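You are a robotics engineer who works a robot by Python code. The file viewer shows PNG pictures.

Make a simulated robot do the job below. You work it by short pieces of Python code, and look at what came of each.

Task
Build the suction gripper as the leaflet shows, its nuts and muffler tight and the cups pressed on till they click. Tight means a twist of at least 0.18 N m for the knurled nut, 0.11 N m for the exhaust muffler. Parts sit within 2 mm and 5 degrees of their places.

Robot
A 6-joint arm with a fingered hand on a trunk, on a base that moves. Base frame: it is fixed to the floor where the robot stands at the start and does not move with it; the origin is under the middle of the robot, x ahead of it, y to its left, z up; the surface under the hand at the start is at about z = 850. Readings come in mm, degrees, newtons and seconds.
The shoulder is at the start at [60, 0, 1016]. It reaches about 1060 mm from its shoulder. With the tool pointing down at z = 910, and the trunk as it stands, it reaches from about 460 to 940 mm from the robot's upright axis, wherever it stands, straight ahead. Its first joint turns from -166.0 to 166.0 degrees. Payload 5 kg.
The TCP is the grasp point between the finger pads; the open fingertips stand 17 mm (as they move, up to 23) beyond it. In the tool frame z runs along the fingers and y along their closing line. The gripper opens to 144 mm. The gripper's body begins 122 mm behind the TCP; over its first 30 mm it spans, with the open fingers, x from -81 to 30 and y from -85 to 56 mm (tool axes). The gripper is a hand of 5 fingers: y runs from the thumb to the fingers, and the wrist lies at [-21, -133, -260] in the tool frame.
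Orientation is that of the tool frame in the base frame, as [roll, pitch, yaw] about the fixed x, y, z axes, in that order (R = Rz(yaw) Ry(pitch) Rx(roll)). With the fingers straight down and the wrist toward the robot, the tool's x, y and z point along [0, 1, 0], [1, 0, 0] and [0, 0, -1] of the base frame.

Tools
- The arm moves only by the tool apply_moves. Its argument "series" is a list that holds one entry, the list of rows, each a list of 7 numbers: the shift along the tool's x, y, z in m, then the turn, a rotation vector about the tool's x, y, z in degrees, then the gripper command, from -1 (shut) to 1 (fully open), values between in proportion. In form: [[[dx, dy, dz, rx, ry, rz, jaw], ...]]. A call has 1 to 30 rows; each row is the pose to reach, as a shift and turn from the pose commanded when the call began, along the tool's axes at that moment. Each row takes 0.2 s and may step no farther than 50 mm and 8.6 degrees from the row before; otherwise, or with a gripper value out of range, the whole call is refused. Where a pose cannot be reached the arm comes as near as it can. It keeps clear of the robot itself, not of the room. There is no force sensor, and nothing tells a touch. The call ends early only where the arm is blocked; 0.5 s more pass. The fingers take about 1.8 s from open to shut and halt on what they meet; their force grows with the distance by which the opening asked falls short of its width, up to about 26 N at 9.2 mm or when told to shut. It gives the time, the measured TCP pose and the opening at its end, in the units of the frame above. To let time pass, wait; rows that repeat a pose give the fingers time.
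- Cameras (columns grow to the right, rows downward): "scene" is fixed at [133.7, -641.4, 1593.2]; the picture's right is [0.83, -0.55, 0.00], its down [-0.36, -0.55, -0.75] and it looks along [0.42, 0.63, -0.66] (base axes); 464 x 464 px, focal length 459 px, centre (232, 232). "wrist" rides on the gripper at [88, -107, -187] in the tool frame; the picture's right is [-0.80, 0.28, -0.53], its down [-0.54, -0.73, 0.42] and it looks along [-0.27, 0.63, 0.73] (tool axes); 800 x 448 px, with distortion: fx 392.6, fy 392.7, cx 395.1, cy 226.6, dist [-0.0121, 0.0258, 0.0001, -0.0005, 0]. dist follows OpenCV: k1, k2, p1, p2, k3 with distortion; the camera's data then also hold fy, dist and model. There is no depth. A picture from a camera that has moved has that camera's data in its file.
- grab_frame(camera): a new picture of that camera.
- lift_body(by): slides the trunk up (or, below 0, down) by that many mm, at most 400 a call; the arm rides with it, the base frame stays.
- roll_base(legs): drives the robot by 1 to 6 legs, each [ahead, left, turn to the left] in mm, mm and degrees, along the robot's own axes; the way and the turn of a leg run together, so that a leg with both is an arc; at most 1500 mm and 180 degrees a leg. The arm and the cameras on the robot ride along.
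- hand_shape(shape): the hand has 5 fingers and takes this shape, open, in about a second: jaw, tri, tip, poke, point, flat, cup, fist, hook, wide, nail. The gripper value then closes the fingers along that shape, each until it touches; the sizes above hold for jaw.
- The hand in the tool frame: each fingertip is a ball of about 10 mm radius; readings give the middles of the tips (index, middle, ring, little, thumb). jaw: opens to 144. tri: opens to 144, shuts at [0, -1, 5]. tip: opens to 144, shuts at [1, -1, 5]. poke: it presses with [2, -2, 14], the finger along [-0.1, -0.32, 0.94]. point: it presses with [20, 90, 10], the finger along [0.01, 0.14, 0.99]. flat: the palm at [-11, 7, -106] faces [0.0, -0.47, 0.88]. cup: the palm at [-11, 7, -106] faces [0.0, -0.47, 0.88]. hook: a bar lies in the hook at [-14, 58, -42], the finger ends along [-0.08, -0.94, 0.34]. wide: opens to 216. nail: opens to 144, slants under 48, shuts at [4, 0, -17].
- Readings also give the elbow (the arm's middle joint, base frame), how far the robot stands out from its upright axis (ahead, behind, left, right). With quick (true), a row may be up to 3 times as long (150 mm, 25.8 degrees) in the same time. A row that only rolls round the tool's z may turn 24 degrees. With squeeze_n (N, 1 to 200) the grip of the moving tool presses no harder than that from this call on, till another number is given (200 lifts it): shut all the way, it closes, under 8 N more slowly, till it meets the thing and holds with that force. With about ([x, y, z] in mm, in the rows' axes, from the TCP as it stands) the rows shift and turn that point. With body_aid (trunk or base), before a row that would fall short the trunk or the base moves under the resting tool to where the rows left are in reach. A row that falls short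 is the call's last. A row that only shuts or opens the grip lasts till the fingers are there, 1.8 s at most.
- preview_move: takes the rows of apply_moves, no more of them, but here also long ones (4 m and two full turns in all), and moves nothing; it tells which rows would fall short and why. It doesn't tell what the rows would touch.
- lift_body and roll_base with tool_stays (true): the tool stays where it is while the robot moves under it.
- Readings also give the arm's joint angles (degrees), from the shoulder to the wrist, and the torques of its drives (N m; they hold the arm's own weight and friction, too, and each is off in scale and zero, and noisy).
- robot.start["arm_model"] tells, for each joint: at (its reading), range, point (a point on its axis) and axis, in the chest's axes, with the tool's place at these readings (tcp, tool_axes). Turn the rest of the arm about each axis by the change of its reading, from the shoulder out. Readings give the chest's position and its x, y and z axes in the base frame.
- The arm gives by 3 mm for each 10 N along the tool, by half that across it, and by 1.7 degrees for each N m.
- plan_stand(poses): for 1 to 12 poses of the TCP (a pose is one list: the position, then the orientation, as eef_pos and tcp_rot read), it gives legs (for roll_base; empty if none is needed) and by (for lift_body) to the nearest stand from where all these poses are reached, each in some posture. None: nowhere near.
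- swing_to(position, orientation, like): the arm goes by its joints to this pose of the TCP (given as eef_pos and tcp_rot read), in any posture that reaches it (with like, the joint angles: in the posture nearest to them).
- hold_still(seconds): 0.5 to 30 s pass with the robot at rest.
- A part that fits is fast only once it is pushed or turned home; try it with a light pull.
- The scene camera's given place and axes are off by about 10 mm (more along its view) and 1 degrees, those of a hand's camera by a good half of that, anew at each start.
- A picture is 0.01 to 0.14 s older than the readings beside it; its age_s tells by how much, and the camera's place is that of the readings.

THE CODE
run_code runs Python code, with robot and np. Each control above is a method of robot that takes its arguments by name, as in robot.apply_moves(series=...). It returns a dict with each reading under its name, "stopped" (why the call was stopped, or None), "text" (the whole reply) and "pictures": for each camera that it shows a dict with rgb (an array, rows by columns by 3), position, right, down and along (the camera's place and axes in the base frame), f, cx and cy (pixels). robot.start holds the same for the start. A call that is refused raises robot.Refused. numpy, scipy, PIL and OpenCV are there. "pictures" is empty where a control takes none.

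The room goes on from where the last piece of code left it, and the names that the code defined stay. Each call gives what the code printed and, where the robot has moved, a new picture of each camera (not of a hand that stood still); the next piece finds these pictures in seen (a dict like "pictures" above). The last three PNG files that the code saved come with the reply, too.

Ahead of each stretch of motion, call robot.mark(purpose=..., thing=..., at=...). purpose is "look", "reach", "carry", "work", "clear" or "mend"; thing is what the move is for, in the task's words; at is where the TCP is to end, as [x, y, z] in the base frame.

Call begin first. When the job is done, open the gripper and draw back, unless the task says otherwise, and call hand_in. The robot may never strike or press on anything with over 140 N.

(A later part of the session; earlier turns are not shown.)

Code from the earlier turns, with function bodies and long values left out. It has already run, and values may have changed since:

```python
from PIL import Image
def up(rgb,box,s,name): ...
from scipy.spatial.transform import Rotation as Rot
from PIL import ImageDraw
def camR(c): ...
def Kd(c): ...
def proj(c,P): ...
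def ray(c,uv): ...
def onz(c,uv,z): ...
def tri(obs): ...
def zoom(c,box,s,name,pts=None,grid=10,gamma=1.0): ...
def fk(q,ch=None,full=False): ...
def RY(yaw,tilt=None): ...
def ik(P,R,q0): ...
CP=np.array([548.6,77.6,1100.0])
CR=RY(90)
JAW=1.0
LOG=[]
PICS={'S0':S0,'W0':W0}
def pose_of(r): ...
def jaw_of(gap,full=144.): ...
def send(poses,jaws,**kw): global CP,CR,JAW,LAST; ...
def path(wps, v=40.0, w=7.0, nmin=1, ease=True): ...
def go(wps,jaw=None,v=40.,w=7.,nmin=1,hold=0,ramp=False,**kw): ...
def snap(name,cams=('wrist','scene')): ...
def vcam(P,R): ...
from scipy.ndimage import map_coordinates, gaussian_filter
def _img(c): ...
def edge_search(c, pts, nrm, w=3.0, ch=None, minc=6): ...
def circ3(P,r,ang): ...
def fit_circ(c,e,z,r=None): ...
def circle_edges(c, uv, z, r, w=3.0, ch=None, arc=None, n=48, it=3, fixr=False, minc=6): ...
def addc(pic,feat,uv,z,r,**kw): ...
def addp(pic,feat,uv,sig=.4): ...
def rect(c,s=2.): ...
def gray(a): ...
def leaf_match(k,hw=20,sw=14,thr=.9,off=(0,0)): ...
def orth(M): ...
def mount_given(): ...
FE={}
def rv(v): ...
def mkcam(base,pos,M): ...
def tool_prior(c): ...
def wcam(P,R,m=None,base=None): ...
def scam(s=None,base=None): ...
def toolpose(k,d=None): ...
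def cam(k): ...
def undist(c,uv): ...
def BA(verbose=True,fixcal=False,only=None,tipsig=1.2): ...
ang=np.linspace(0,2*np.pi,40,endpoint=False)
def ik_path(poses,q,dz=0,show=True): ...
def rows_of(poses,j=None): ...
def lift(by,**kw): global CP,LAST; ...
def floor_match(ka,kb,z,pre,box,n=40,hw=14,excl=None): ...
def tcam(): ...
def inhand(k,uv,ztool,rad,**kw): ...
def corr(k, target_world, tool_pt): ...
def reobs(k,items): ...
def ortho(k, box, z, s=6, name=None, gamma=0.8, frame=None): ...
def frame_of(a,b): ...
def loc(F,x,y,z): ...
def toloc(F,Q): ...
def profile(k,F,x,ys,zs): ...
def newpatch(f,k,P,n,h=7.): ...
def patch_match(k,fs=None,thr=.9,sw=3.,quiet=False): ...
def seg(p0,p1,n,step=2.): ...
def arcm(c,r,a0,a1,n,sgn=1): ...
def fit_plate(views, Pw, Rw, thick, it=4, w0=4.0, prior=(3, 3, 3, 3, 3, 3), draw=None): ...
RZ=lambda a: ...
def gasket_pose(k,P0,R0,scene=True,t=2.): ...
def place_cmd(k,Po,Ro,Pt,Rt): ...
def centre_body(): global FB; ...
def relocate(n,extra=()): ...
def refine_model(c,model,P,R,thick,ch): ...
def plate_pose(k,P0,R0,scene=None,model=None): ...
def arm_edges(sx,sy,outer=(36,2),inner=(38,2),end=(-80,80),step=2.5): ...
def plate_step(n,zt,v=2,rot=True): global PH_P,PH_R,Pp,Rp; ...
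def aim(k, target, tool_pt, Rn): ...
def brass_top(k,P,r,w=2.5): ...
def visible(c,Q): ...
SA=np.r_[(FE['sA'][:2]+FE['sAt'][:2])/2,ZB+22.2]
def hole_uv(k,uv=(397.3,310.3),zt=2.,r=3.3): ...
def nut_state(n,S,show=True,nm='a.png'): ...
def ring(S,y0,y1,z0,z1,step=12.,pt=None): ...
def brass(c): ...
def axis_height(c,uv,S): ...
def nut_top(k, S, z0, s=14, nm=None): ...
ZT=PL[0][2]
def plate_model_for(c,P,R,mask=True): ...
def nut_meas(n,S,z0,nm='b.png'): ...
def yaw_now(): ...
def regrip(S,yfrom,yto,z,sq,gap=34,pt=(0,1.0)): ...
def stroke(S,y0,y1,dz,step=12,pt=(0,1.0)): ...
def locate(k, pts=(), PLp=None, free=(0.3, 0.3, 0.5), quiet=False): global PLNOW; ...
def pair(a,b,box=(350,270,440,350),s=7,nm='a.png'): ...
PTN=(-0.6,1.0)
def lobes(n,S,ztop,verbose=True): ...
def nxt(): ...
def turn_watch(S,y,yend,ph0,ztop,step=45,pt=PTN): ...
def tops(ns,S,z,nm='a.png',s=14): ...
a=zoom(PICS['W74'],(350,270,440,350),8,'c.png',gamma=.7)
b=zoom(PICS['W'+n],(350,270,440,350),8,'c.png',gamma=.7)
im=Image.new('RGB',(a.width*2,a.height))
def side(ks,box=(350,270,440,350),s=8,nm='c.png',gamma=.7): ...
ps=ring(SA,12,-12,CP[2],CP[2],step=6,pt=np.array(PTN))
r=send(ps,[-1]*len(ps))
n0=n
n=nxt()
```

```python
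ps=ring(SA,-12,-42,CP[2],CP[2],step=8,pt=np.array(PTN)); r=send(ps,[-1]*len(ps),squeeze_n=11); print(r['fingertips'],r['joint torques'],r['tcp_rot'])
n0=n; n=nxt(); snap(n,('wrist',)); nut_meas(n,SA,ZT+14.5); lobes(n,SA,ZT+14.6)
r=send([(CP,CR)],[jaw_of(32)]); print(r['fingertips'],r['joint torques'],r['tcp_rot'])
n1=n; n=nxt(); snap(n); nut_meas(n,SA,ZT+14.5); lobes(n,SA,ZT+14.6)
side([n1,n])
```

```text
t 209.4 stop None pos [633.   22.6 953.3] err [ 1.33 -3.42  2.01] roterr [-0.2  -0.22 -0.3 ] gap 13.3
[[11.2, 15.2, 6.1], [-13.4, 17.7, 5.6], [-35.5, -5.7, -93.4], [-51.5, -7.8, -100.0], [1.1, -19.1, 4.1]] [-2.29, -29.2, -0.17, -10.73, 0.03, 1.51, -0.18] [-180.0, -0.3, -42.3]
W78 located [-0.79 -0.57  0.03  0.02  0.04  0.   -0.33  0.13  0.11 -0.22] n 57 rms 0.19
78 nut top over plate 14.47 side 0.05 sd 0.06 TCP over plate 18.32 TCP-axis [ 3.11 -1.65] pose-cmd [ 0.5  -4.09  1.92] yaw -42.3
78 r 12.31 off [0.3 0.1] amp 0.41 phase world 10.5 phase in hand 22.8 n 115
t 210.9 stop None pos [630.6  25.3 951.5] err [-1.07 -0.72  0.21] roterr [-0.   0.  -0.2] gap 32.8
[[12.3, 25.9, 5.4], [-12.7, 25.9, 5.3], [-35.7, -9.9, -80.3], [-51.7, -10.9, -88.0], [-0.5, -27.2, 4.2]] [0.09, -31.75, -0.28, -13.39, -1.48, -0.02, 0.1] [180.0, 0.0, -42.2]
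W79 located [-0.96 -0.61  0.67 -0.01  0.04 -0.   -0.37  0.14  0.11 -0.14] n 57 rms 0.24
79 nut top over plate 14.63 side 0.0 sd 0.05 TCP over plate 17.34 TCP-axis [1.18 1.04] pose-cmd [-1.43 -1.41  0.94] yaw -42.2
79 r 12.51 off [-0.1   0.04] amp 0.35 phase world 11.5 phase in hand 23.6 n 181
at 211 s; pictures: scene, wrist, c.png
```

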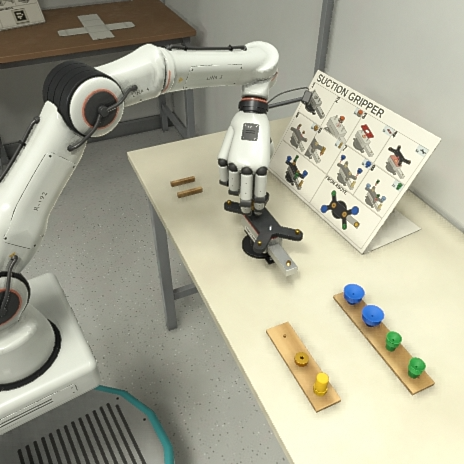

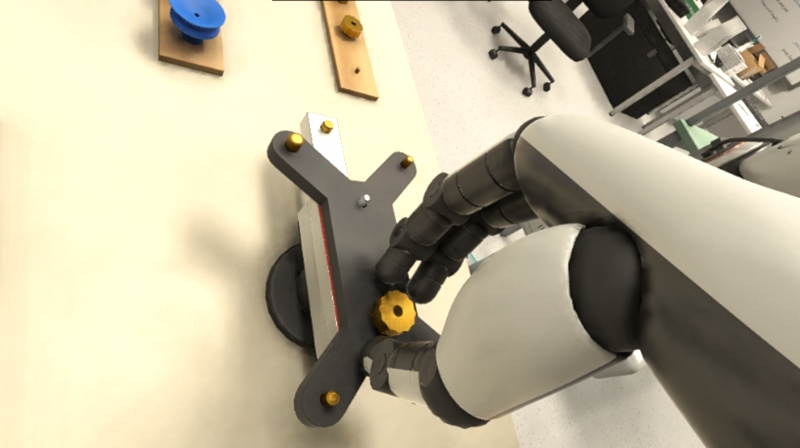

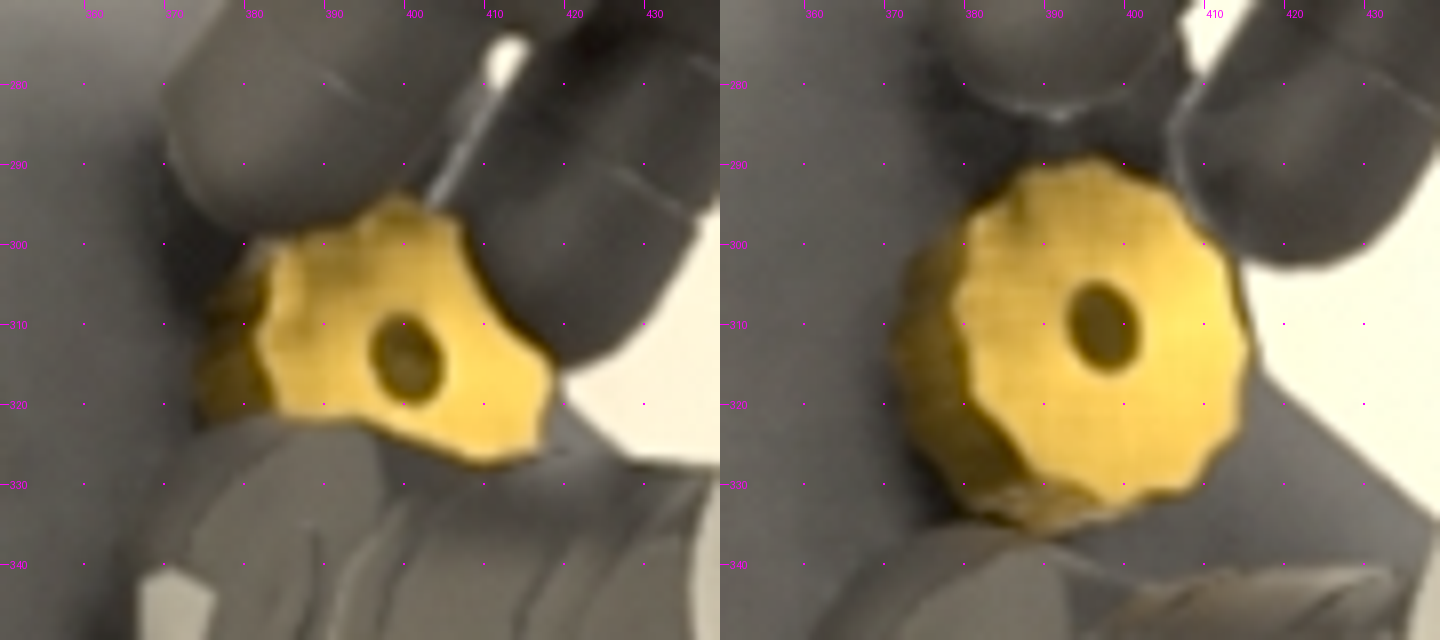

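```python
for i in range(50,80):
    k='W%d'%i
    if k not in PICS: continue
    c=PICS[k]; rd=c['rd']; cr=c['cmd'][1]; yaw=np.degrees(np.arctan2(cr[1,0],cr[0,0]))
    print(k,'t',rd['time'],'yaw',round(yaw),'gap',rd['finger_gap'],'tips',rd['fingertips'][0],rd['fingertips'][1],rd['fingertips'][4])
    if yaw<-30 and yaw>-60:
        try: 
            nut_meas(str(i),SA,ZT+15.5); lobes(str(i),SA,ZT+15)
        except Exception as e: print(e)
for L in LOG[-45:]:
    cr=L[1]; print(round(L[3]['time'],1),round(np.degrees(np.arctan2(cr[1,0],cr[0,0]))),round(L[2],2),L[3]['finger_gap'],end=' | ')
```

```text
W50 t 147.4 yaw -40 gap 12.4 tips [12.8, 13.9, 4.7] [-12.3, 11.1, 4.2] [0.6, -16.0, 3.0]
W50 located [-0.22  0.06 -0.61  0.01  0.04 -0.01 -0.3   0.05 -0.01  0.35] n 58 rms 0.2
50 nut top over plate 16.69 side 0.09 sd 0.05 TCP over plate 16.32 TCP-axis [-0.14  2.1 ] pose-cmd [-2.85 -0.08 -0.18] yaw -40.0
50 r 12.35 off [-1.02 -0.33] amp 0.38 phase world 11.5 phase in hand 21.5 n 107
W51 t 154.3 yaw -175 gap 8.4 tips [12.8, 10.5, 5.6] [-13.5, 14.8, 6.2] [0.3, -16.0, 3.6]
W52 t 157.1 yaw 70 gap 6.7 tips [12.4, 10.2, 5.3] [-13.4, 14.8, 5.7] [0.3, -16.0, 3.6]
W53 t 159.6 yaw -40 gap 6.6 tips [12.4, 10.2, 5.3] [-13.4, 14.8, 5.7] [0.3, -16.0, 3.6]
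W53 located [-0.75  0.48  0.05 -0.    0.04 -0.02 -0.33  0.13 -0.1   0.53] n 56 rms 0.22
53 nut top over plate 15.82 side -0.52 sd 0.05 TCP over plate 17.7 TCP-axis [2.09 0.5 ] pose-cmd [-0.61 -1.68  1.  ] yaw -40.4
53 r 12.42 off [-0.55  0.37] amp 0.44 phase world 2.4 phase in hand 12.8 n 77
W54 t 161.0 yaw -40 gap 33.6 tips [12.0, 26.9, 6.3] [-12.4, 26.3, 6.0] [-0.2, -28.0, 4.1]
W54 located [-0.57  0.39  0.35 -0.01  0.04 -0.02 -0.33  0.11 -0.09  0.57] n 56 rms 0.2
54 nut top over plate 15.84 side -0.56 sd 0.03 TCP over plate 17.49 TCP-axis [0.93 1.51] pose-cmd [-1.77 -0.67  0.79] yaw -40.1
54 r 12.54 off [-0.77  0.5 ] amp 0.3 phase world 2.1 phase in hand 12.2 n 173
W55 t 166.2 yaw 150 gap 16.0 tips [11.9, 16.4, 5.3] [-12.1, 15.8, 5.0] [0.2, -19.7, 3.2]
W56 t 168.0 yaw 110 gap 14.8 tips [11.9, 16.4, 5.3] [-12.5, 15.3, 5.8] [0.2, -19.7, 3.2]
W58 t 169.7 yaw 65 gap 15.8 tips [13.5, 14.7, 5.6] [-12.4, 14.6, 6.6] [0.2, -19.7, 3.2]
W59 t 171.2 yaw 20 gap 15.4 tips [13.5, 14.7, 5.6] [-13.1, 16.8, 3.9] [0.2, -19.7, 3.2]
W60 t 172.8 yaw -25 gap 14.7 tips [13.4, 16.6, 4.9] [-13.3, 14.9, 4.8] [0.2, -19.7, 3.2]
W61 t 173.7 yaw -40 gap 15.8 tips [11.3, 15.7, 5.2] [-13.3, 14.9, 4.8] [0.2, -19.7, 3.2]
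W61 located [-0.92 -0.44 -0.67  0.02  0.03 -0.02 -0.32  0.14  0.09  0.55] n 57 rms 0.21
61 nut top over plate 15.47 side -0.07 sd 0.06 TCP over plate 17.51 TCP-axis [0.13 0.08] pose-cmd [-2.57 -2.1   0.81] yaw -40.3
61 r 12.4 off [-0.18  0.21] amp 0.33 phase world 0.9 phase in hand 11.2 n 142
W62 t 182.6 yaw -175 gap 14.2 tips [12.4, 13.5, 4.5] [-12.8, 14.0, 4.9] [0.3, -16.6, 2.7]
W63 t 184.5 yaw 110 gap 13.5 tips [13.1, 12.4, 5.0] [-12.6, 13.0, 5.2] [0.3, -16.6, 2.7]
W64 t 185.6 yaw 95 gap 11.5 tips [13.1, 12.4, 5.0] [-13.2, 13.2, 4.3] [0.0, -16.7, 3.1]
W65 t 187.2 yaw 50 gap 11.4 tips [11.4, 13.3, 4.6] [-13.2, 13.2, 4.3] [1.8, -17.5, 4.4]
W66 t 189.1 yaw 5 gap 11.4 tips [12.6, 13.0, 4.7] [-12.6, 13.9, 4.3] [-0.4, -17.7, 3.9]
W67 t 190.5 yaw -40 gap 10.8 tips [12.6, 13.0, 4.7] [-12.7, 14.1, 5.5] [-0.4, -17.7, 3.9]
W67 located [-1.22 -0.17 -0.24  0.01  0.02 -0.01 -0.3   0.15  0.04  0.32] n 57 rms 0.19
67 nut top over plate 14.51 side -0.11 sd 0.04 TCP over plate 17.43 TCP-axis [1.38 0.62] pose-cmd [-1.33 -1.56  1.03] yaw -39.9
67 r 12.36 off [0.43 0.31] amp 0.29 phase world 2.5 phase in hand 12.3 n 87
W68 t 192.1 yaw -40 gap 34.1 tips [12.9, 25.9, 4.6] [-12.0, 25.3, 4.5] [-0.2, -28.2, 4.1]
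W68 located [-0.12  0.17  0.47 -0.01  0.03 -0.01 -0.33  0.03 -0.04  0.3 ] n 56 rms 0.23
68 nut top over plate 14.65 side -0.06 sd 0.05 TCP over plate 17.49 TCP-axis [ 1.39 -0.16] pose-cmd [-1.31 -2.34  1.09] yaw -39.8
68 r 12.5 off [0.21 0.1 ] amp 0.32 phase world 3.6 phase in hand 13.3 n 173
W69 t 197.2 yaw 160 gap 1.4 tips [14.7, 16.1, 9.0] [-11.8, 16.6, 9.3] [-0.6, -24.6, 5.2]
W70 t 198.7 yaw 115 gap 0.2 tips [15.2, 12.2, 8.8] [-12.5, 5.7, 6.3] [-5.1, -14.9, 5.3]
W71 t 200.3 yaw 115 gap 31.3 tips [11.8, 25.2, 4.8] [-11.5, 26.1, 6.1] [-0.1, -27.9, 3.8]
W72 t 202.2 yaw 115 gap 16.0 tips [11.2, 16.0, 5.4] [-11.6, 14.4, 4.7] [0.3, -17.6, 3.6]
W73 t 203.4 yaw 95 gap 14.0 tips [11.7, 15.1, 4.9] [-13.2, 13.8, 5.9] [0.1, -16.7, 2.9]
W74 t 203.4 yaw 95 gap 14.0 tips [11.7, 15.1, 4.9] [-13.2, 13.8, 5.9] [0.1, -16.7, 2.9]
W75 t 205.3 yaw 30 gap 12.1 tips [11.4, 14.3, 4.9] [-13.2, 13.8, 5.9] [-2.5, -16.9, 2.6]
W76 t 206.4 yaw 12 gap 10.9 tips [12.5, 14.3, 4.8] [-13.0, 12.7, 5.5] [-3.5, -16.7, 4.0]
W77 t 207.8 yaw -12 gap 13.4 tips [12.4, 12.1, 4.4] [-12.9, 15.5, 5.6] [6.7, -16.2, 3.3]
W78 t 209.4 yaw -42 gap 13.3 tips [11.2, 15.2, 6.1] [-13.4, 17.7, 5.6] [1.1, -19.1, 4.1]
W78 located [-0.79 -0.57  0.03  0.02  0.04  0.   -0.33  0.13  0.11 -0.22] n 57 rms 0.19
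78 nut top over plate 14.47 side 0.05 sd 0.05 TCP over plate 18.32 TCP-axis [ 3.11 -1.65] pose-cmd [ 0.5  -4.09  1.92] yaw -42.3
78 r 12.34 off [0.53 0.1 ] amp 0.42 phase world 10.1 phase in hand 22.4 n 119
W79 t 210.9 yaw -42 gap 32.8 tips [12.3, 25.9, 5.4] [-12.7, 25.9, 5.3] [-0.5, -27.2, 4.2]
W79 located [-0.96 -0.61  0.67 -0.01  0.04 -0.   -0.37  0.14  0.11 -0.14] n 57 rms 0.24
79 nut top over plate 14.63 side 0.0 sd 0.04 TCP over plate 17.34 TCP-axis [1.18 1.04] pose-cmd [-1.43 -1.41  0.94] yaw -42.2
79 r 12.51 off [0.17 0.09] amp 0.37 phase world 11.6 phase in hand 23.8 n 189
117.9 -175 -1 17.2 | 122.7 -40 -1 16.4 | 124.1 -40 -0.53 34.5 | 128.0 -175 -0.53 34.6 | 129.9 -175 -1 18.3 | 134.8 -40 -1 18.3 | 136.3 -40 -0.53 33.1 | 140.2 -175 -0.53 33.2 | 141.7 -175 -1 14.0 | 143.9 95 -1 13.3 | 145.6 35 -1 13.2 | 147.4 -40 -1 12.4 | 148.9 -40 -0.53 32.3 | 152.8 -175 -0.53 32.2 | 154.3 -175 -1 8.4 | 157.1 70 -1 6.7 | 159.6 -40 -1 6.6 | 161.0 -40 -0.54 33.6 | 164.3 150 -0.54 33.7 | 166.2 150 -1 16.0 | 168.0 110 -1 14.8 | 169.7 65 -1 15.8 | 171.2 20 -1 15.4 | 172.8 -25 -1 14.7 | 173.7 -40 -1 15.8 | 175.9 -40 -0.54 33.9 | 179.7 -175 -0.54 34.2 | 182.6 -175 -1 14.2 | 184.5 110 -1 13.5 | 185.6 95 -1 11.5 | 187.2 50 -1 11.4 | 189.1 5 -1 11.4 | 190.5 -40 -1 10.8 | 192.1 -40 -0.54 34.1 | 195.5 160 -0.54 34.5 | 197.2 160 -1 1.4 | 198.7 115 -1 0.2 | 200.3 115 -0.58 31.3 | 202.2 115 -1 16.0 | 203.4 95 -1 14.0 | 205.3 30 -1 12.1 | 206.4 12 -1 10.9 | 207.8 -12 -1 13.4 | 209.4 -42 -1 13.3 | 210.9 -42 -0.56 32.8 |
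at 211 s; pictures: none, as the robot has not moved
```

```python
robot.mark(purpose="work",thing="knurled nut",at=[629.0,23.6,952.5])
ps=ring(SA,-42,115,CP[2]+.8,951.4,step=20,pt=np.array(PTN)); r=send(ps,[JAW]*len(ps))
n=nxt(); snap(n,('wrist',)); nut_meas(n,SA,ZT+14.5); lobes(n,SA,ZT+14.6); nA=n
r=send([(CP,CR)]*3,[-1]*3,squeeze_n=14); print(r['fingertips'],r['joint torques'],r['tcp_rot'])
n=nxt(); snap(n,('wrist',)); nut_meas(n,SA,ZT+14.5); lobes(n,SA,ZT+14.6); nB=n
if r['finger_gap']>10:
    ps=ring(SA,115,95,CP[2],CP[2],step=6,pt=np.array(PTN)); r=send(ps,[-1]*len(ps)); print(r['fingertips'],r['joint torques'],r['tcp_rot'])
    n=nxt(); snap(n,('wrist',)); nut_meas(n,SA,ZT+14.5); lobes(n,SA,ZT+14.6)
side([nA,nB,n],s=6)
```

```text
t 213.6 stop None pos [627.2  24.5 952.5] err [-2.2 -1.3  1.1] roterr [-0.36  0.05  0.3 ] gap 31.8
W80 located [ 0.03  0.19  0.18  0.    0.   -0.   -0.29 -0.01 -0.05  0.  ] n 30 rms 0.12
80 nut top over plate 13.97 side 0.3 sd 0.07 TCP over plate 17.02 TCP-axis [-1.47  0.41] pose-cmd [-1.81 -1.81  0.51] yaw 115.3
80 r 12.68 off [-0.25  0.46] amp 0.34 phase world 11.5 phase in hand 16.2 n 166
t 215.5 stop None pos [627.7  23.6 951.9] err [-1.7 -2.2  0.5] roterr [0.01 0.22 0.  ] gap 14.7
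[[13.1, 15.5, 5.0], [-12.0, 16.9, 4.2], [-35.5, -9.1, -90.0], [-51.0, -9.2, -98.4], [-0.5, -15.7, 4.5]] [-1.18, -22.46, -0.36, -16.59, 1.55, -0.97, 0.22] [-179.8, -0.1, 115.0]
W81 located [-0.3   0.37  0.01  0.    0.   -0.01 -0.28  0.07 -0.08  0.1 ] n 29 rms 0.12
81 nut top over plate 13.82 side -0.07 sd 0.17 TCP over plate 17.35 TCP-axis [-1.8  -0.58] pose-cmd [-2.14 -2.8   0.84] yaw 115.1
81 r 12.67 off [-0.51 -0.04] amp 0.41 phase world 12.8 phase in hand 17.7 n 112
t 216.8 stop None pos [626.4  25.2 951.8] err [-3.11 -0.99  0.4 ] roterr [0.3  0.03 0.1 ] gap 15.1
[[12.1, 15.8, 3.7], [-12.5, 17.4, 5.4], [-34.6, -6.2, -93.8], [-52.1, -7.4, -99.9], [-4.0, -16.2, 3.6]] [0.79, -20.94, -0.19, -17.49, 0.35, -2.81, 0.28] [-180.0, -0.3, 95.1]
W82 located [ 0.07  0.05  0.09 -0.   -0.01 -0.   -0.2  -0.02 -0.01  0.04] n 39 rms 0.11
82 nut top over plate 13.65 side -0.15 sd 0.11 TCP over plate 17.14 TCP-axis [-2.34  0.78] pose-cmd [-2.79 -1.83  0.63] yaw 95.1
82 r 12.4 off [-0.86  0.28] amp 0.27 phase world 12.1 phase in hand 7.0 n 94
at 217 s; pictures: scene, wrist, c.png
```

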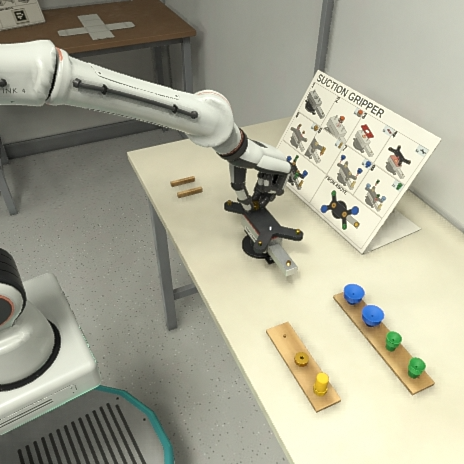

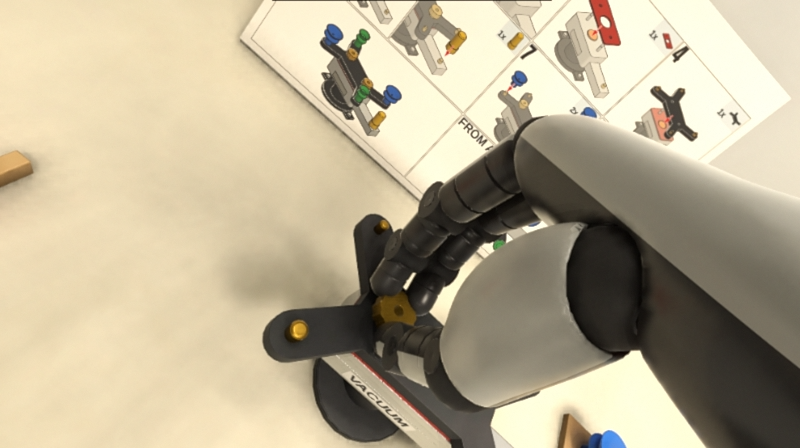

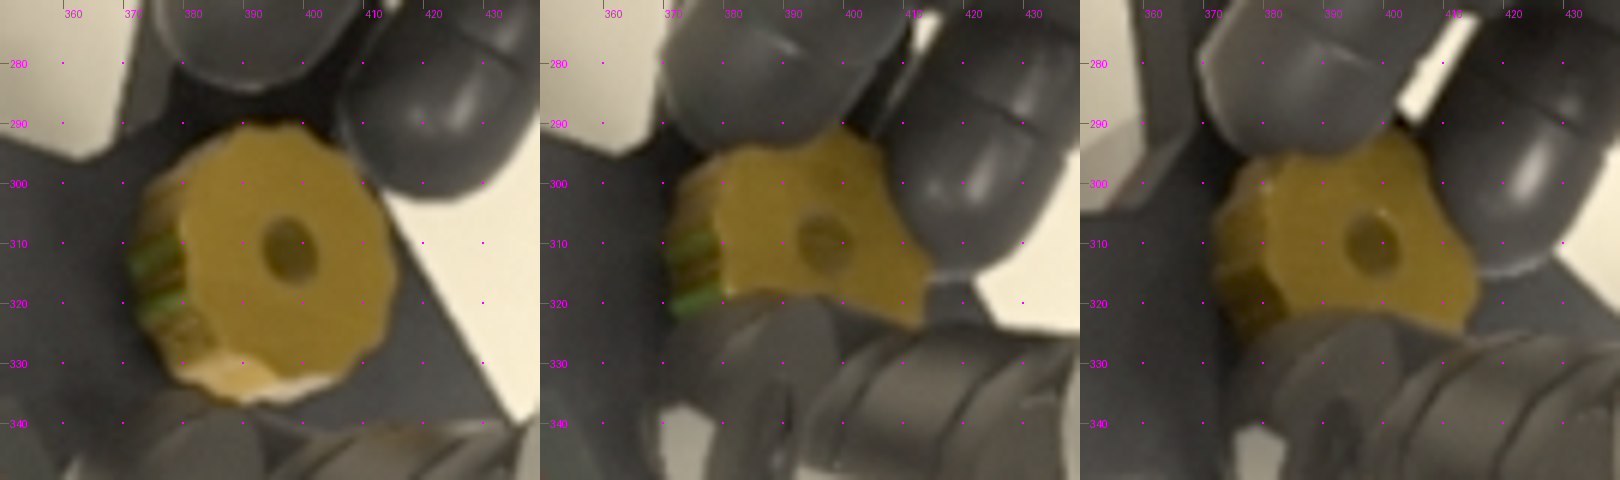

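```python
ps=ring(SA,95,72,CP[2],CP[2]-.3,step=5,pt=np.array(PTN)); r=send(ps,[-1]*len(ps),squeeze_n=23); print(r['fingertips'],r['joint torques'],r['tcp_rot']); rL=r
n=nxt(); snap(n,('wrist',)); nut_meas(n,SA,ZT+14.5); lobes(n,SA,ZT+14.3); nA=n
side([nA],s=8)
m=robot.start['arm_model']; print(m)
```

```text
t 218.5 stop None pos [626.7  25.  951.7] err [-3.09 -1.56  0.6 ] roterr [-0.1   0.03  0.3 ] gap 14.0
[[13.3, 15.8, 4.7], [-13.3, 16.2, 4.4], [-34.6, -6.2, -93.8], [-52.1, -7.4, -99.9], [-0.7, -16.4, 4.1]] [1.65, -21.19, 0.03, -16.99, -0.89, -2.36, 0.17] [-180.0, 0.1, 72.3]
W83 located [-0.04  0.35  0.52 -0.   -0.01  0.   -0.32  0.01 -0.08 -0.06] n 42 rms 0.3
83 nut top over plate 14.04 side -0.3 sd 0.2 TCP over plate 17.33 TCP-axis [-2.3   1.07] pose-cmd [-3.04 -1.91  1.13] yaw 72.3
83 r 12.47 off [-0.17  0.05] amp 0.46 phase world 8.2 phase in hand 25.9 n 75
{'at': [-8.89, -14.89, 0.0, 111.4, -21.87, 54.9, -2.45], 'range': [[-164.0, 164.0], [-84.0, 118.0], [0.0, 0.0], [2.0, 147.0], [-164.0, 164.0], [-164.0, 164.0], [-172.0, 172.0]], 'point': [[59.6, -0.4, -171.4], [59.6, -0.5, 0.3], [32.6, -4.8, 102.8], [7.0, -8.9, 352.2], [140.2, 11.9, 376.2], [414.1, 54.8, 344.7], [456.2, 54.8, 288.8]], 'axis': [[0.0004, 0.0005, -1.0], [-0.1546, 0.988, 0.0005], [0.0, 0.0, 0.0], [-0.1546, 0.988, 0.0005], [0.9817, 0.1536, -0.1129], [0.3308, 0.8653, -0.3766], [0.6022, 0.0004, -0.7984]], 'slides': [False, False, False, False, False, False, False], 'tcp': [547.5, 76.2, 84.6], 'tool_axes': [[0.0, 1.0, 0.0005], [1.0, 0.0, 0.0004], [0.0004, 0.0005, -1.0]]}
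at 219 s; pictures: scene, wrist, c.png
```

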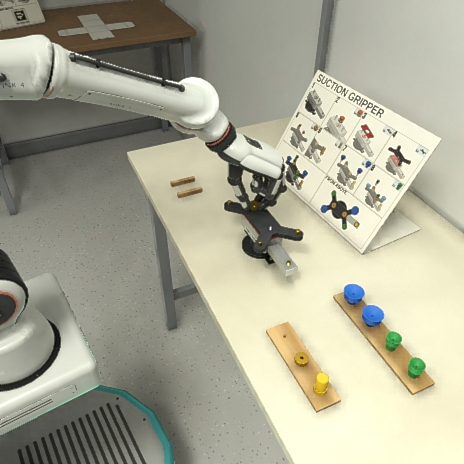

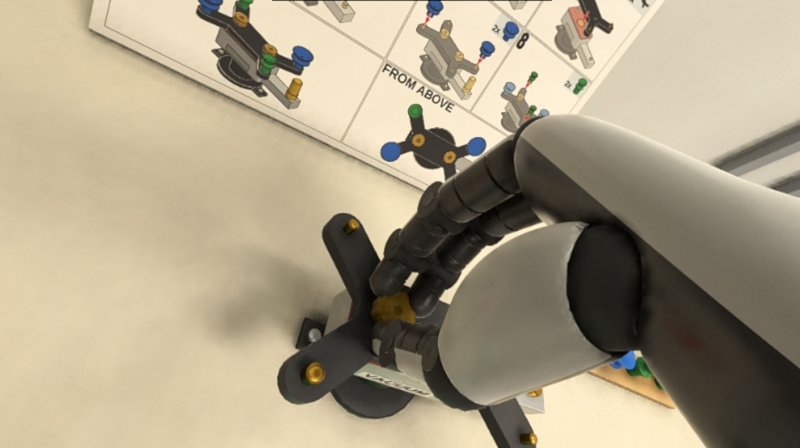

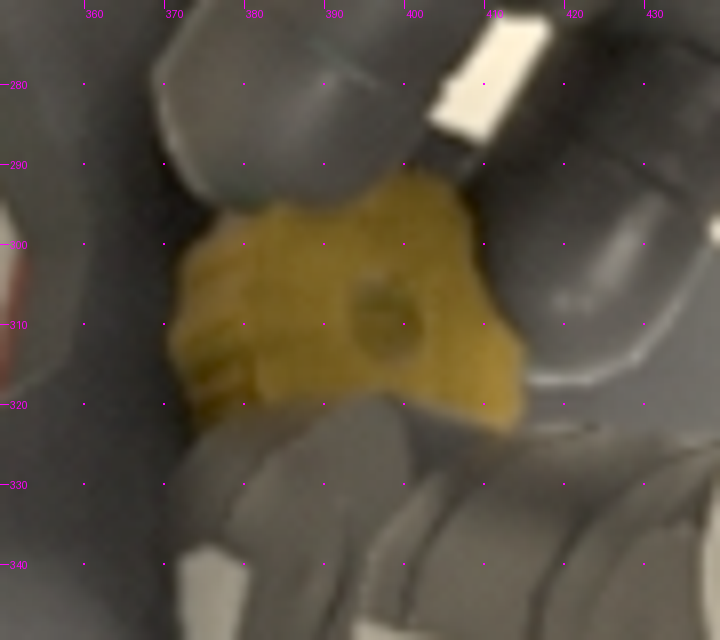

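```python
def nut_ortho(ks,S,z,nm='a.png',half=19,s=12,gam=.6,cols=4):
    ims=[]
    for k in ks:
        c=cam('W'+k); g=np.arange(-half,half,1/s); X,Y=np.meshgrid(g,-g)
        u=proj(c,np.c_[S[0]+X.ravel(),S[1]+Y.ravel(),np.full(X.size,z)])
        rgb=PICS['W'+k]['rgb'].astype(float)
        v=np.stack([map_coordinates(rgb[...,j],[u[:,1],u[:,0]],order=3) for j in range(3)],1).reshape(*X.shape,3)
        v=np.clip(v/np.percentile(v[...,0],97),0,1)**gam*255
        im=Image.fromarray(v.astype(np.uint8)); d=ImageDraw.Draw(im); d.text((4,4),k,fill=(255,0,255))
        for a in np.radians(np.arange(11.5,371,30)):
            d.line([(half+14*np.cos(a))*s,(half-14*np.sin(a))*s,(half+16*np.cos(a))*s,(half-16*np.sin(a))*s],fill=(0,255,255))
        ims.append(im)
    w=ims[0].width; rows=(len(ims)+cols-1)//cols; im=Image.new('RGB',(w*min(cols,len(ims)),w*rows))
    for i,a in enumerate(ims): im.paste(a,((i%cols)*w,(i//cols)*w))
    im.save(nm)
for k in ['72','74']: locate('W'+k,quiet=True)
nut_ortho(['72','74','75','76','77','78','79','80','81','82','83'],SA,ZT+14.3,s=11)
```

```text
at 219 s; pictures: a.png
```

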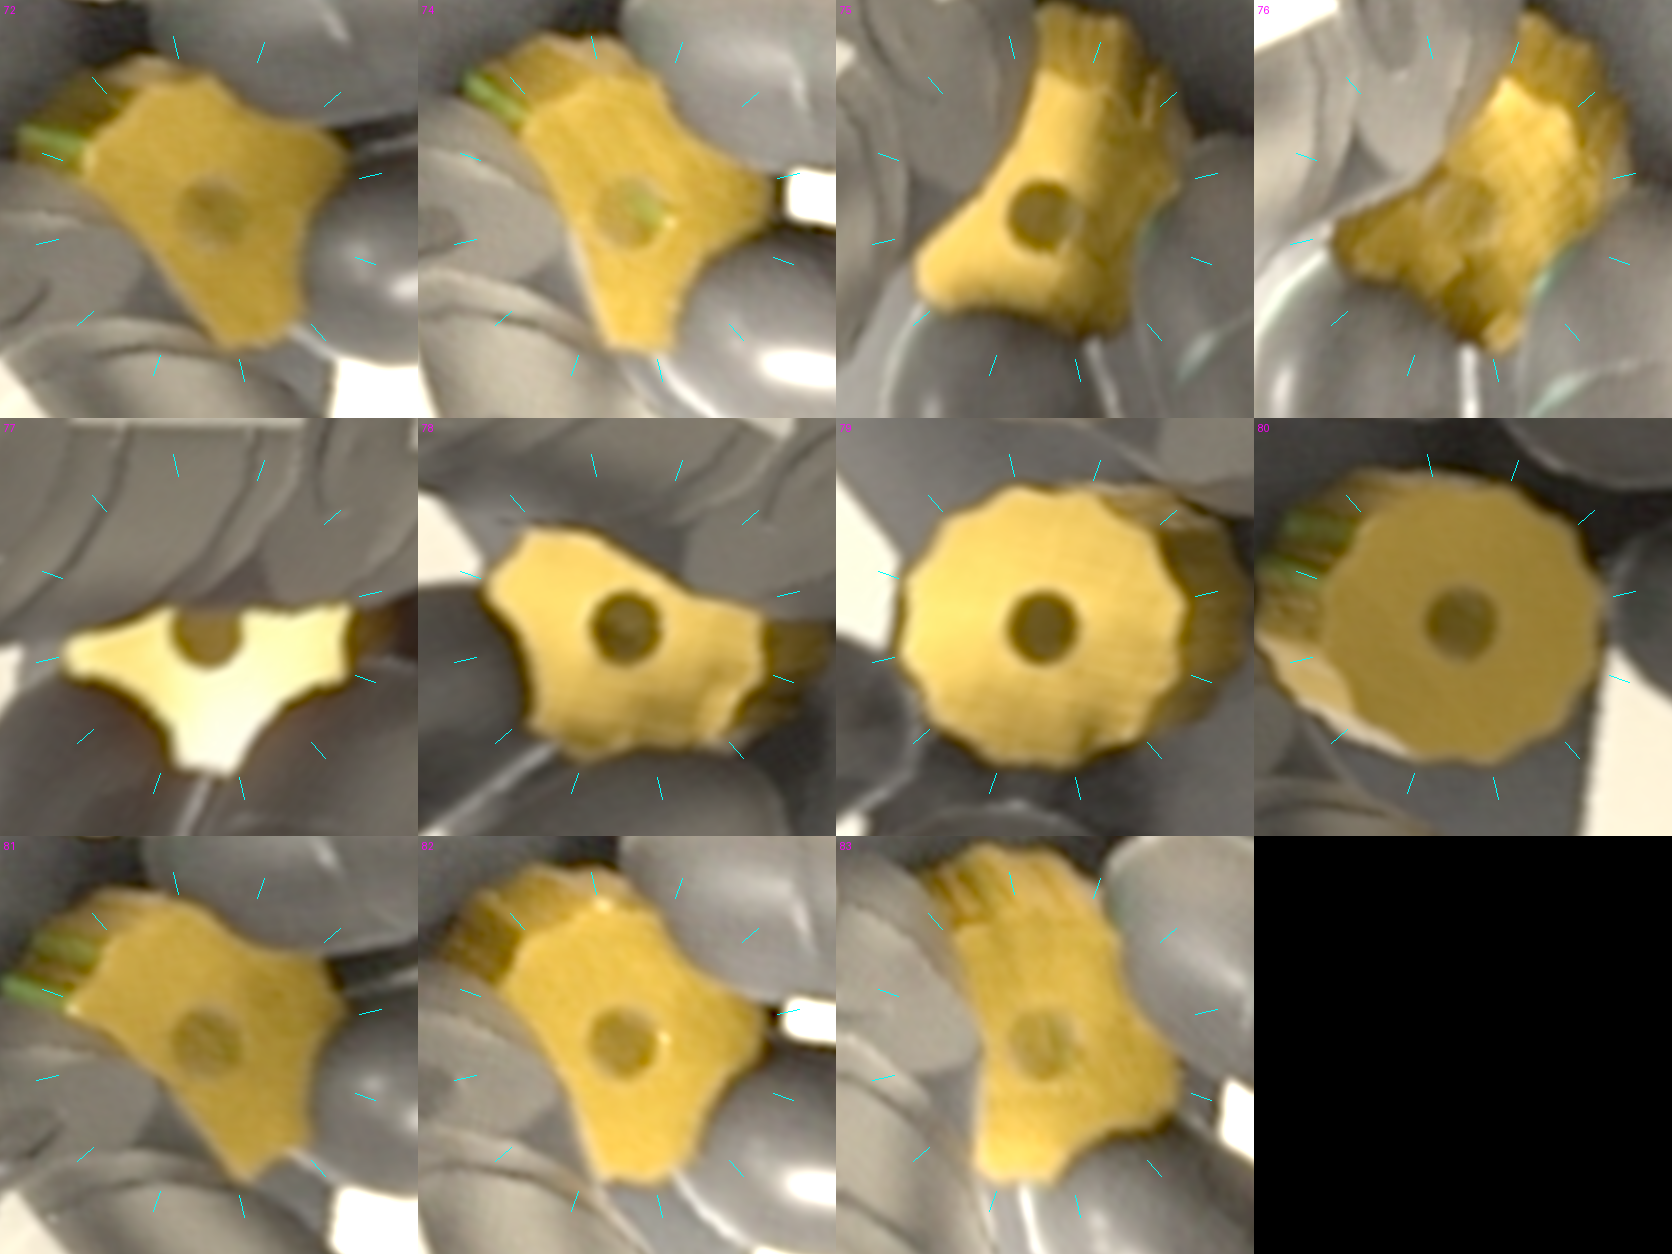

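```python
ps=ring(SA,72,57,CP[2],CP[2]-.2,step=5,pt=np.array(PTN)); r=send(ps,[-1]*len(ps),squeeze_n=26); print(r['fingertips'],r['joint torques'],r['tcp_rot']); rL=r
n=nxt(); snap(n,('wrist',)); nut_meas(n,SA,ZT+14.5); lobes(n,SA,ZT+14.3); nA=n
r=send([(CP,CR)],[jaw_of(32)]); print(r['fingertips'],r['joint torques'],r['tcp_rot'])
n=nxt(); snap(n); nut_meas(n,SA,ZT+14.5); lobes(n,SA,ZT+14.3)
nut_ortho(['83',nA,n],SA,ZT+14.3,s=13)
```

```text
t 219.8 stop None pos [627.1  26.5 952.3] err [-2.94 -0.22  1.4 ] roterr [-0.08 -0.31  0.6 ] gap 12.8
[[11.9, 14.2, 4.2], [-12.1, 18.0, 5.2], [-34.6, -6.2, -93.8], [-52.1, -7.4, -99.9], [2.5, -16.2, 4.3]] [3.68, -21.28, 0.09, -16.62, -2.31, -1.19, 0.29] [179.7, -0.1, 57.6]
W84 located [-0.11  0.33  0.15 -0.02 -0.   -0.   -0.32  0.03 -0.08  0.05] n 44 rms 0.15
84 nut top over plate 14.34 side -0.4 sd 0.12 TCP over plate 17.77 TCP-axis [-1.53  2.88] pose-cmd [-2.52 -0.27  1.77] yaw 57.7
84 r 12.44 off [-0.29 -0.1 ] amp 0.6 phase world 7.7 phase in hand 10.1 n 75
t 221.8 stop None pos [627.5  24.7 952.9] err [-2.54 -2.02  2.  ] roterr [ 0.11 -0.19 -0.  ] gap 31.7
[[12.5, 25.5, 5.0], [-11.8, 26.3, 5.1], [-35.9, -9.9, -79.1], [-52.5, -12.0, -88.1], [0.0, -27.9, 5.0]] [0.08, -21.04, -0.55, -15.07, -1.31, -1.14, 0.01] [179.9, -0.2, 57.0]
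W85 located [-0.17  0.35  0.57 -0.01 -0.01 -0.   -0.31  0.04 -0.08  0.07] n 45 rms 0.14
85 nut top over plate 13.97 side -0.1 sd 0.1 TCP over plate 17.65 TCP-axis [-0.99  1.53] pose-cmd [-1.98 -1.62  1.64] yaw 57.1
85 r 12.62 off [-0.02  0.26] amp 0.37 phase world 9.4 phase in hand 12.4 n 158
at 222 s; pictures: scene, wrist, a.png
```

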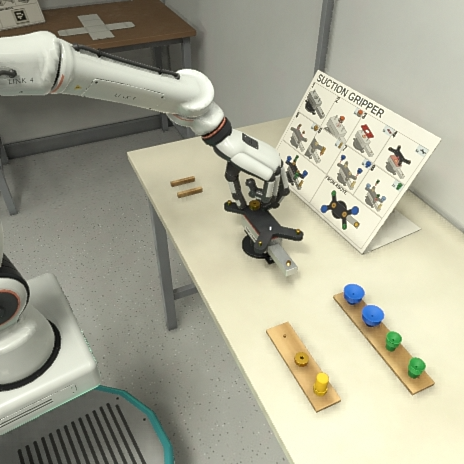

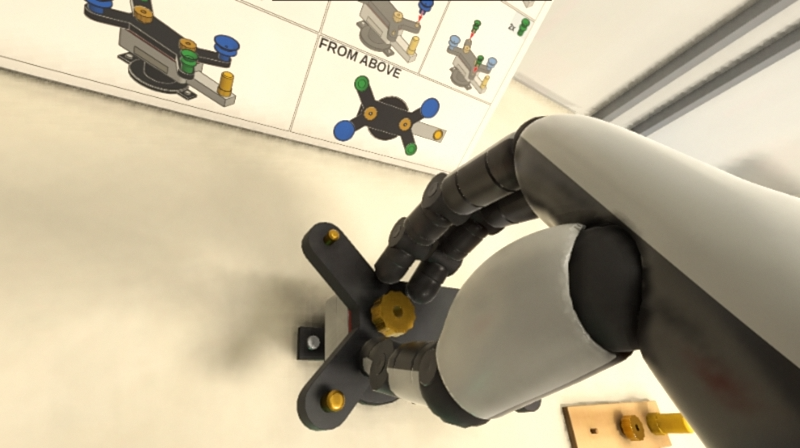

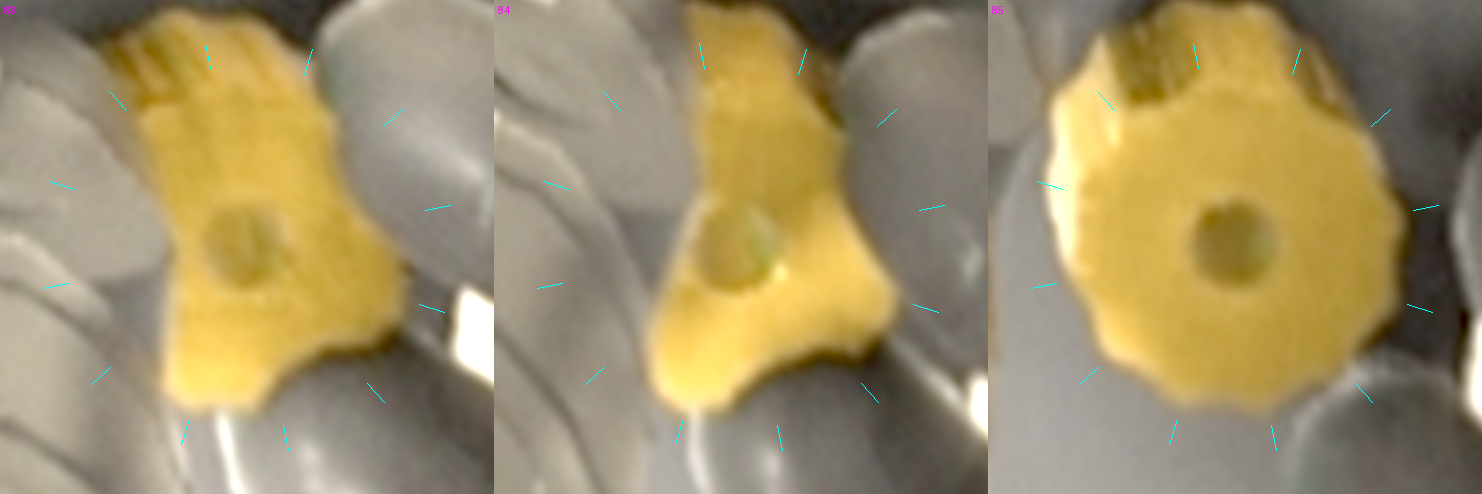

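```python
AM=robot.start['arm_model']
def jac(rd):
    q=np.array(rd['joint angles'])-np.array(AM['at']); pts=np.array(AM['point'],float); ax=np.array(AM['axis'],float); tcp=np.array(AM['tcp'],float)
    for i in range(7):
        if np.linalg.norm(ax[i])<.5: continue
        Rr=Rot.from_rotvec(ax[i]/np.linalg.norm(ax[i])*np.radians(q[i])).as_matrix(); p=pts[i].copy()
        pts[i+1:]=(pts[i+1:]-p)@Rr.T+p; ax[i+1:]=ax[i+1:]@Rr.T; tcp=Rr@(tcp-p)+p
    J=np.array([np.r_[np.cross(ax[i],(tcp-pts[i])/1000),ax[i]] for i in range(7)])
    return J,tcp+np.array(rd['chest position'])
def wrench(ra,rb,sig=(.5,.8,1,.6,.3,.3,.06),prior=(15,15,15,.15,.15,1.)):
    # force and moment (about the TCP, base axes) that the hand exerts in ra more than in rb
    J,t=jac(ra); d=np.array(ra['joint torques'])-np.array(rb['joint torques']); s=np.array(sig)
    A=np.vstack([J/s[:,None],np.diag(1/np.array(prior))]); b=np.r_[d/s,np.zeros(6)]
    w=np.linalg.lstsq(A,b,rcond=None)[0]; C=np.linalg.inv(A.T@A)
    return w,np.sqrt(np.diag(C))
print(jac(rL)[1],rL['eef_pos']); print(wrench(rL,r))
print(jac(rL)[0])
print(FE.keys())
for k in ['76','77','79','85']: print(k,toolpose('W'+k)[0])
zoom(PICS['W77'],(430,60,510,180),8,'a.png'); zoom(PICS['W85'],(550,390,710,448),8,'b.png'); zoom(PICS['S85'],(280,340,345,415),10,'c.png')
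```

```text
[627.05  25.96 953.67] [627.1, 26.5, 952.3]
(array([ 4.42, -5.44,  0.16,  0.01,  0.  , -0.34]), array([1.48, 0.78, 1.29, 0.15, 0.15, 0.12]))
[[ 0.03 -0.57 -0.    0.    0.   -1.  ]
 [-0.06 -0.01 -0.56 -0.18  0.98  0.  ]
 [-0.    0.    0.    0.    0.    0.  ]
 [-0.41 -0.07 -0.5  -0.18  0.98  0.  ]
 [-0.06  0.17 -0.07  0.88  0.16 -0.46]
 [-0.19 -0.09 -0.07  0.04  0.56 -0.83]
 [ 0.04  0.03  0.01  0.51 -0.32 -0.8 ]]
dict_keys(['L_1', 'L_3', 'L_4', 'L_5', 'L_6', 'L_7', 'L_ER', 'L_G', 'L_ON', 'L_b', 'L_b2', 'L_b3', 'L_bc2', 'L_e', 'L_f', 'L_ff', 'L_g', 'L_g3', 'L_gc', 'L_m', 'L_mf', 'L_mm', 'L_n', 'L_n1', 'L_n2', 'filt', 'gA', 'gB', 'gC', 'hole', 'nbA', 'nbB', 'nsA', 'nsB', 'pA', 'pB', 'L_fl0', 'L_fl1', 'L_fl10', 'L_fl11', 'L_fl12', 'L_fl13', 'L_fl14', 'L_fl15', 'L_fl16', 'L_fl17', 'L_fl18', 'L_fl19', 'L_fl2', 'L_fl20', 'L_fl21', 'L_fl22', 'L_fl23', 'L_fl24', 'L_fl3', 'L_fl4', 'L_fl5', 'L_fl6', 'L_fl7', 'L_fl8', 'L_fl9', 'filt2', 'L_8', 'L_fr', 'L_tb', 'L_tg', 'sA', 'sB', 'L_vac0', 'L_vac1', 'L_vac2', 'L_tb3', 'L_te3', 'L_tg3', 'L_tn', 'L_tn3', 'NbA', 'NbB', 'NsB', 'ext', 'n1', 'sAt', 'sBt', 'bc1', 'bc2', 'L_ext', 'L_bolt', 'L_brd', 'L_bc'])
76 [628.82  24.36 953.07]
77 [632.84  23.54 953.08]
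79 [630.24  24.61 952.23]
85 [628.06  25.1  952.54]
at 222 s; pictures: a.png, b.png, c.png
```

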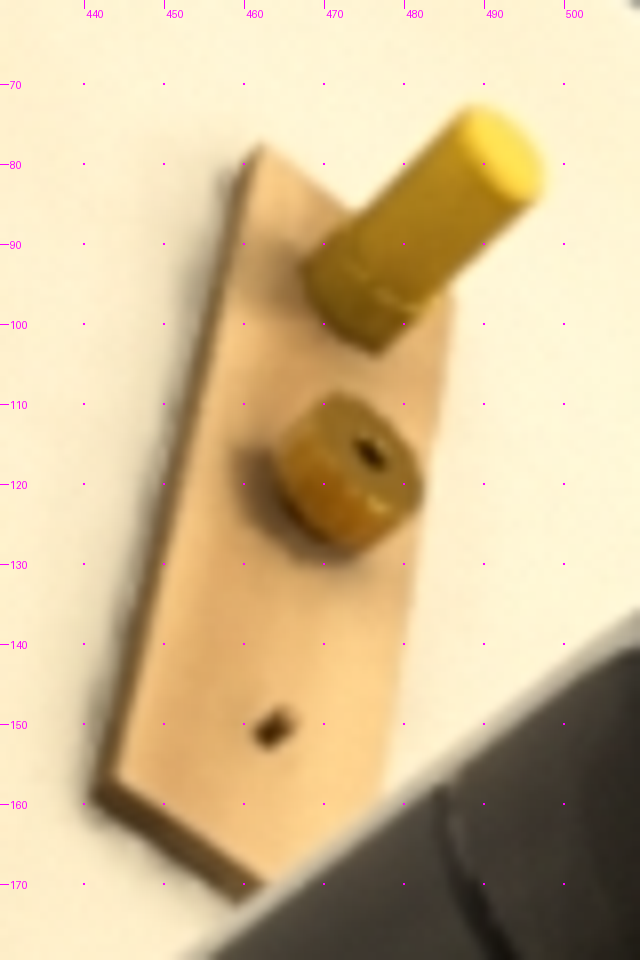

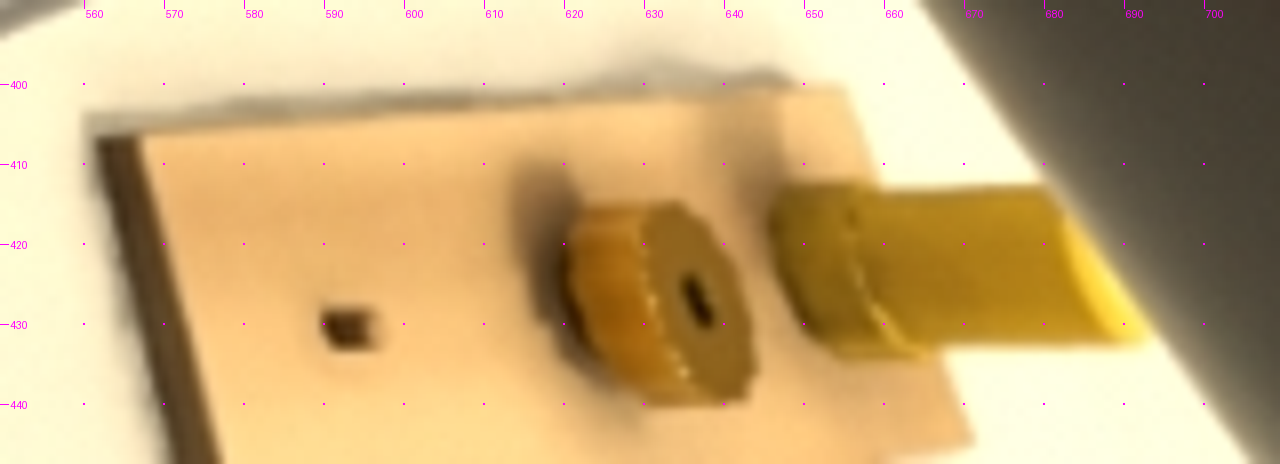

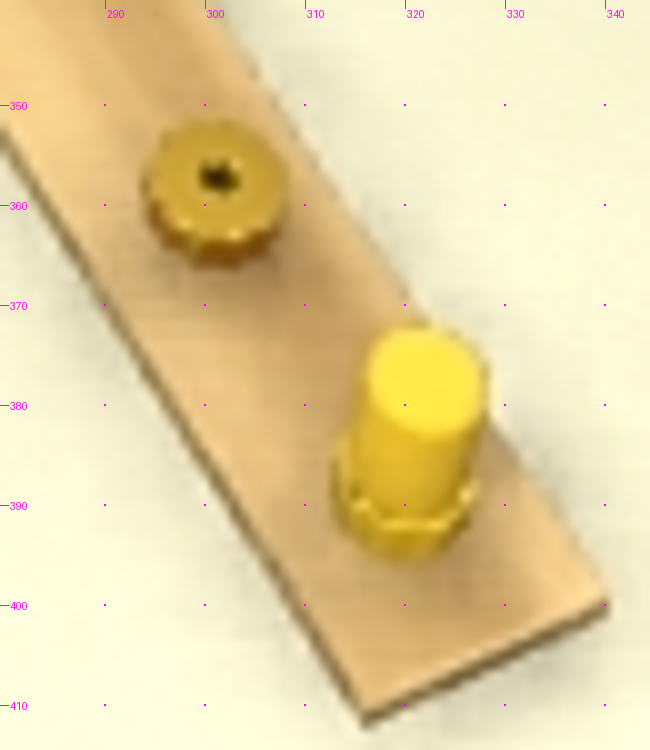

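```python
for i,L in enumerate(LOG):
    if 88<L[3]['time']<119:
        cr=L[1]; print(i,round(L[3]['time'],1),L[0],round(np.degrees(np.arctan2(cr[1,0],cr[0,0]))),round(L[2],2),L[3]['eef_pos'],L[3]['finger_gap'])
print(FE['n1'])
N2=np.array([499.6,-321.1,873.3])
for k in ['W77','W79','W85','S85']: print(k,proj(cam(k),N2))
print(tri([cam('W77'),cam('W85'),cam('S85')],[(475.6,115.9),(636.7,427),(301.3,357.3)]) if tri.__code__.co_argcount==2 else '')
```

```text
35 88.4 [626.87 -14.66 937.09] 82 -1 [625.7, -16.3, 947.1] 36.5
36 89.5 [626.87 -14.66 937.09] 82 -0.11 [625.6, -16.1, 937.4] 63.7
37 91.6 [ 565. -175.  975.] 95 -0.22 [563.6, -176.9, 976.2] 54.7
38 93.3 [ 509. -274.  925.] 105 -0.31 [507.4, -276.8, 927.3] 49.9
39 94.6 [ 507.28 -272.71  893.65] 88 -0.57 [505.9, -274.4, 896.6] 31.4
40 95.9 [ 508.12 -273.01  871.88] 88 -0.57 [507.0, -274.2, 873.9] 31.9
41 97.8 [ 508.12 -273.01  871.88] 88 -1 [506.1, -276.1, 875.8] 16.2
42 99.7 [ 508.12 -273.01  885.88] 88 -1 [507.3, -273.7, 887.8] 16.2
43 104.6 [630.42  24.31 970.47] 180 -1 [627.9, 22.4, 972.4] 15.2
44 105.7 [631.34  24.54 959.2 ] 180 -1 [629.8, 23.4, 959.9] 15.2
45 107.0 [630.84  23.99 954.2 ] 180 -1 [628.6, 21.8, 955.8] 15.2
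46 111.1 [630.44  26.45 951.9 ] 0 -1 [628.9, 25.1, 954.1] 15.9
47 112.6 [630.44  26.45 951.9 ] 0 -0.53 [629.3, 25.1, 954.4] 33.9
48 116.0 [630.74  24.38 951.79] -175 -0.53 [629.5, 22.2, 953.9] 34.7
49 117.9 [630.74  24.38 951.79] -175 -1 [628.7, 21.4, 953.0] 17.2
[ 507.85 -275.79  873.29    3.31]
W77 [[476.76 116.66]]
W79 [[353.84  22.99]]
W85 [[638.25 427.15]]
S85 [[301.31 357.29]]
at 222 s; pictures: none, as the robot has not moved
```

```python
robot.mark(purpose="reach",thing="second knurled nut",at=[499.0,-321.0,874.0])
r=go([(CP+[0,0,28],RY(58)),((590,-100,982),RY(68)),((510,-290,925),RY(86)),((499.9,-318.6,895),RY(88))],jaw=jaw_of(31),v=35)
n=nxt(); snap(n)
k='W'+n; c=cam(k); u=proj(c,N2)[0]; print(u)
zoom(c,(u[0]-55,u[1]-55,u[0]+55,u[1]+55),8,'a.png',pts=proj(c,circ3(N2,12.6,ang)),gamma=.8)
```

```text
t 225.9 stop None pos [ 498.1 -321.1  895.8] err [-1.8 -2.5  0.8] roterr [ 0.   0.  -0.1] gap 30.5
[378.54 317.71]
at 226 s; pictures: scene, wrist, a.png
```

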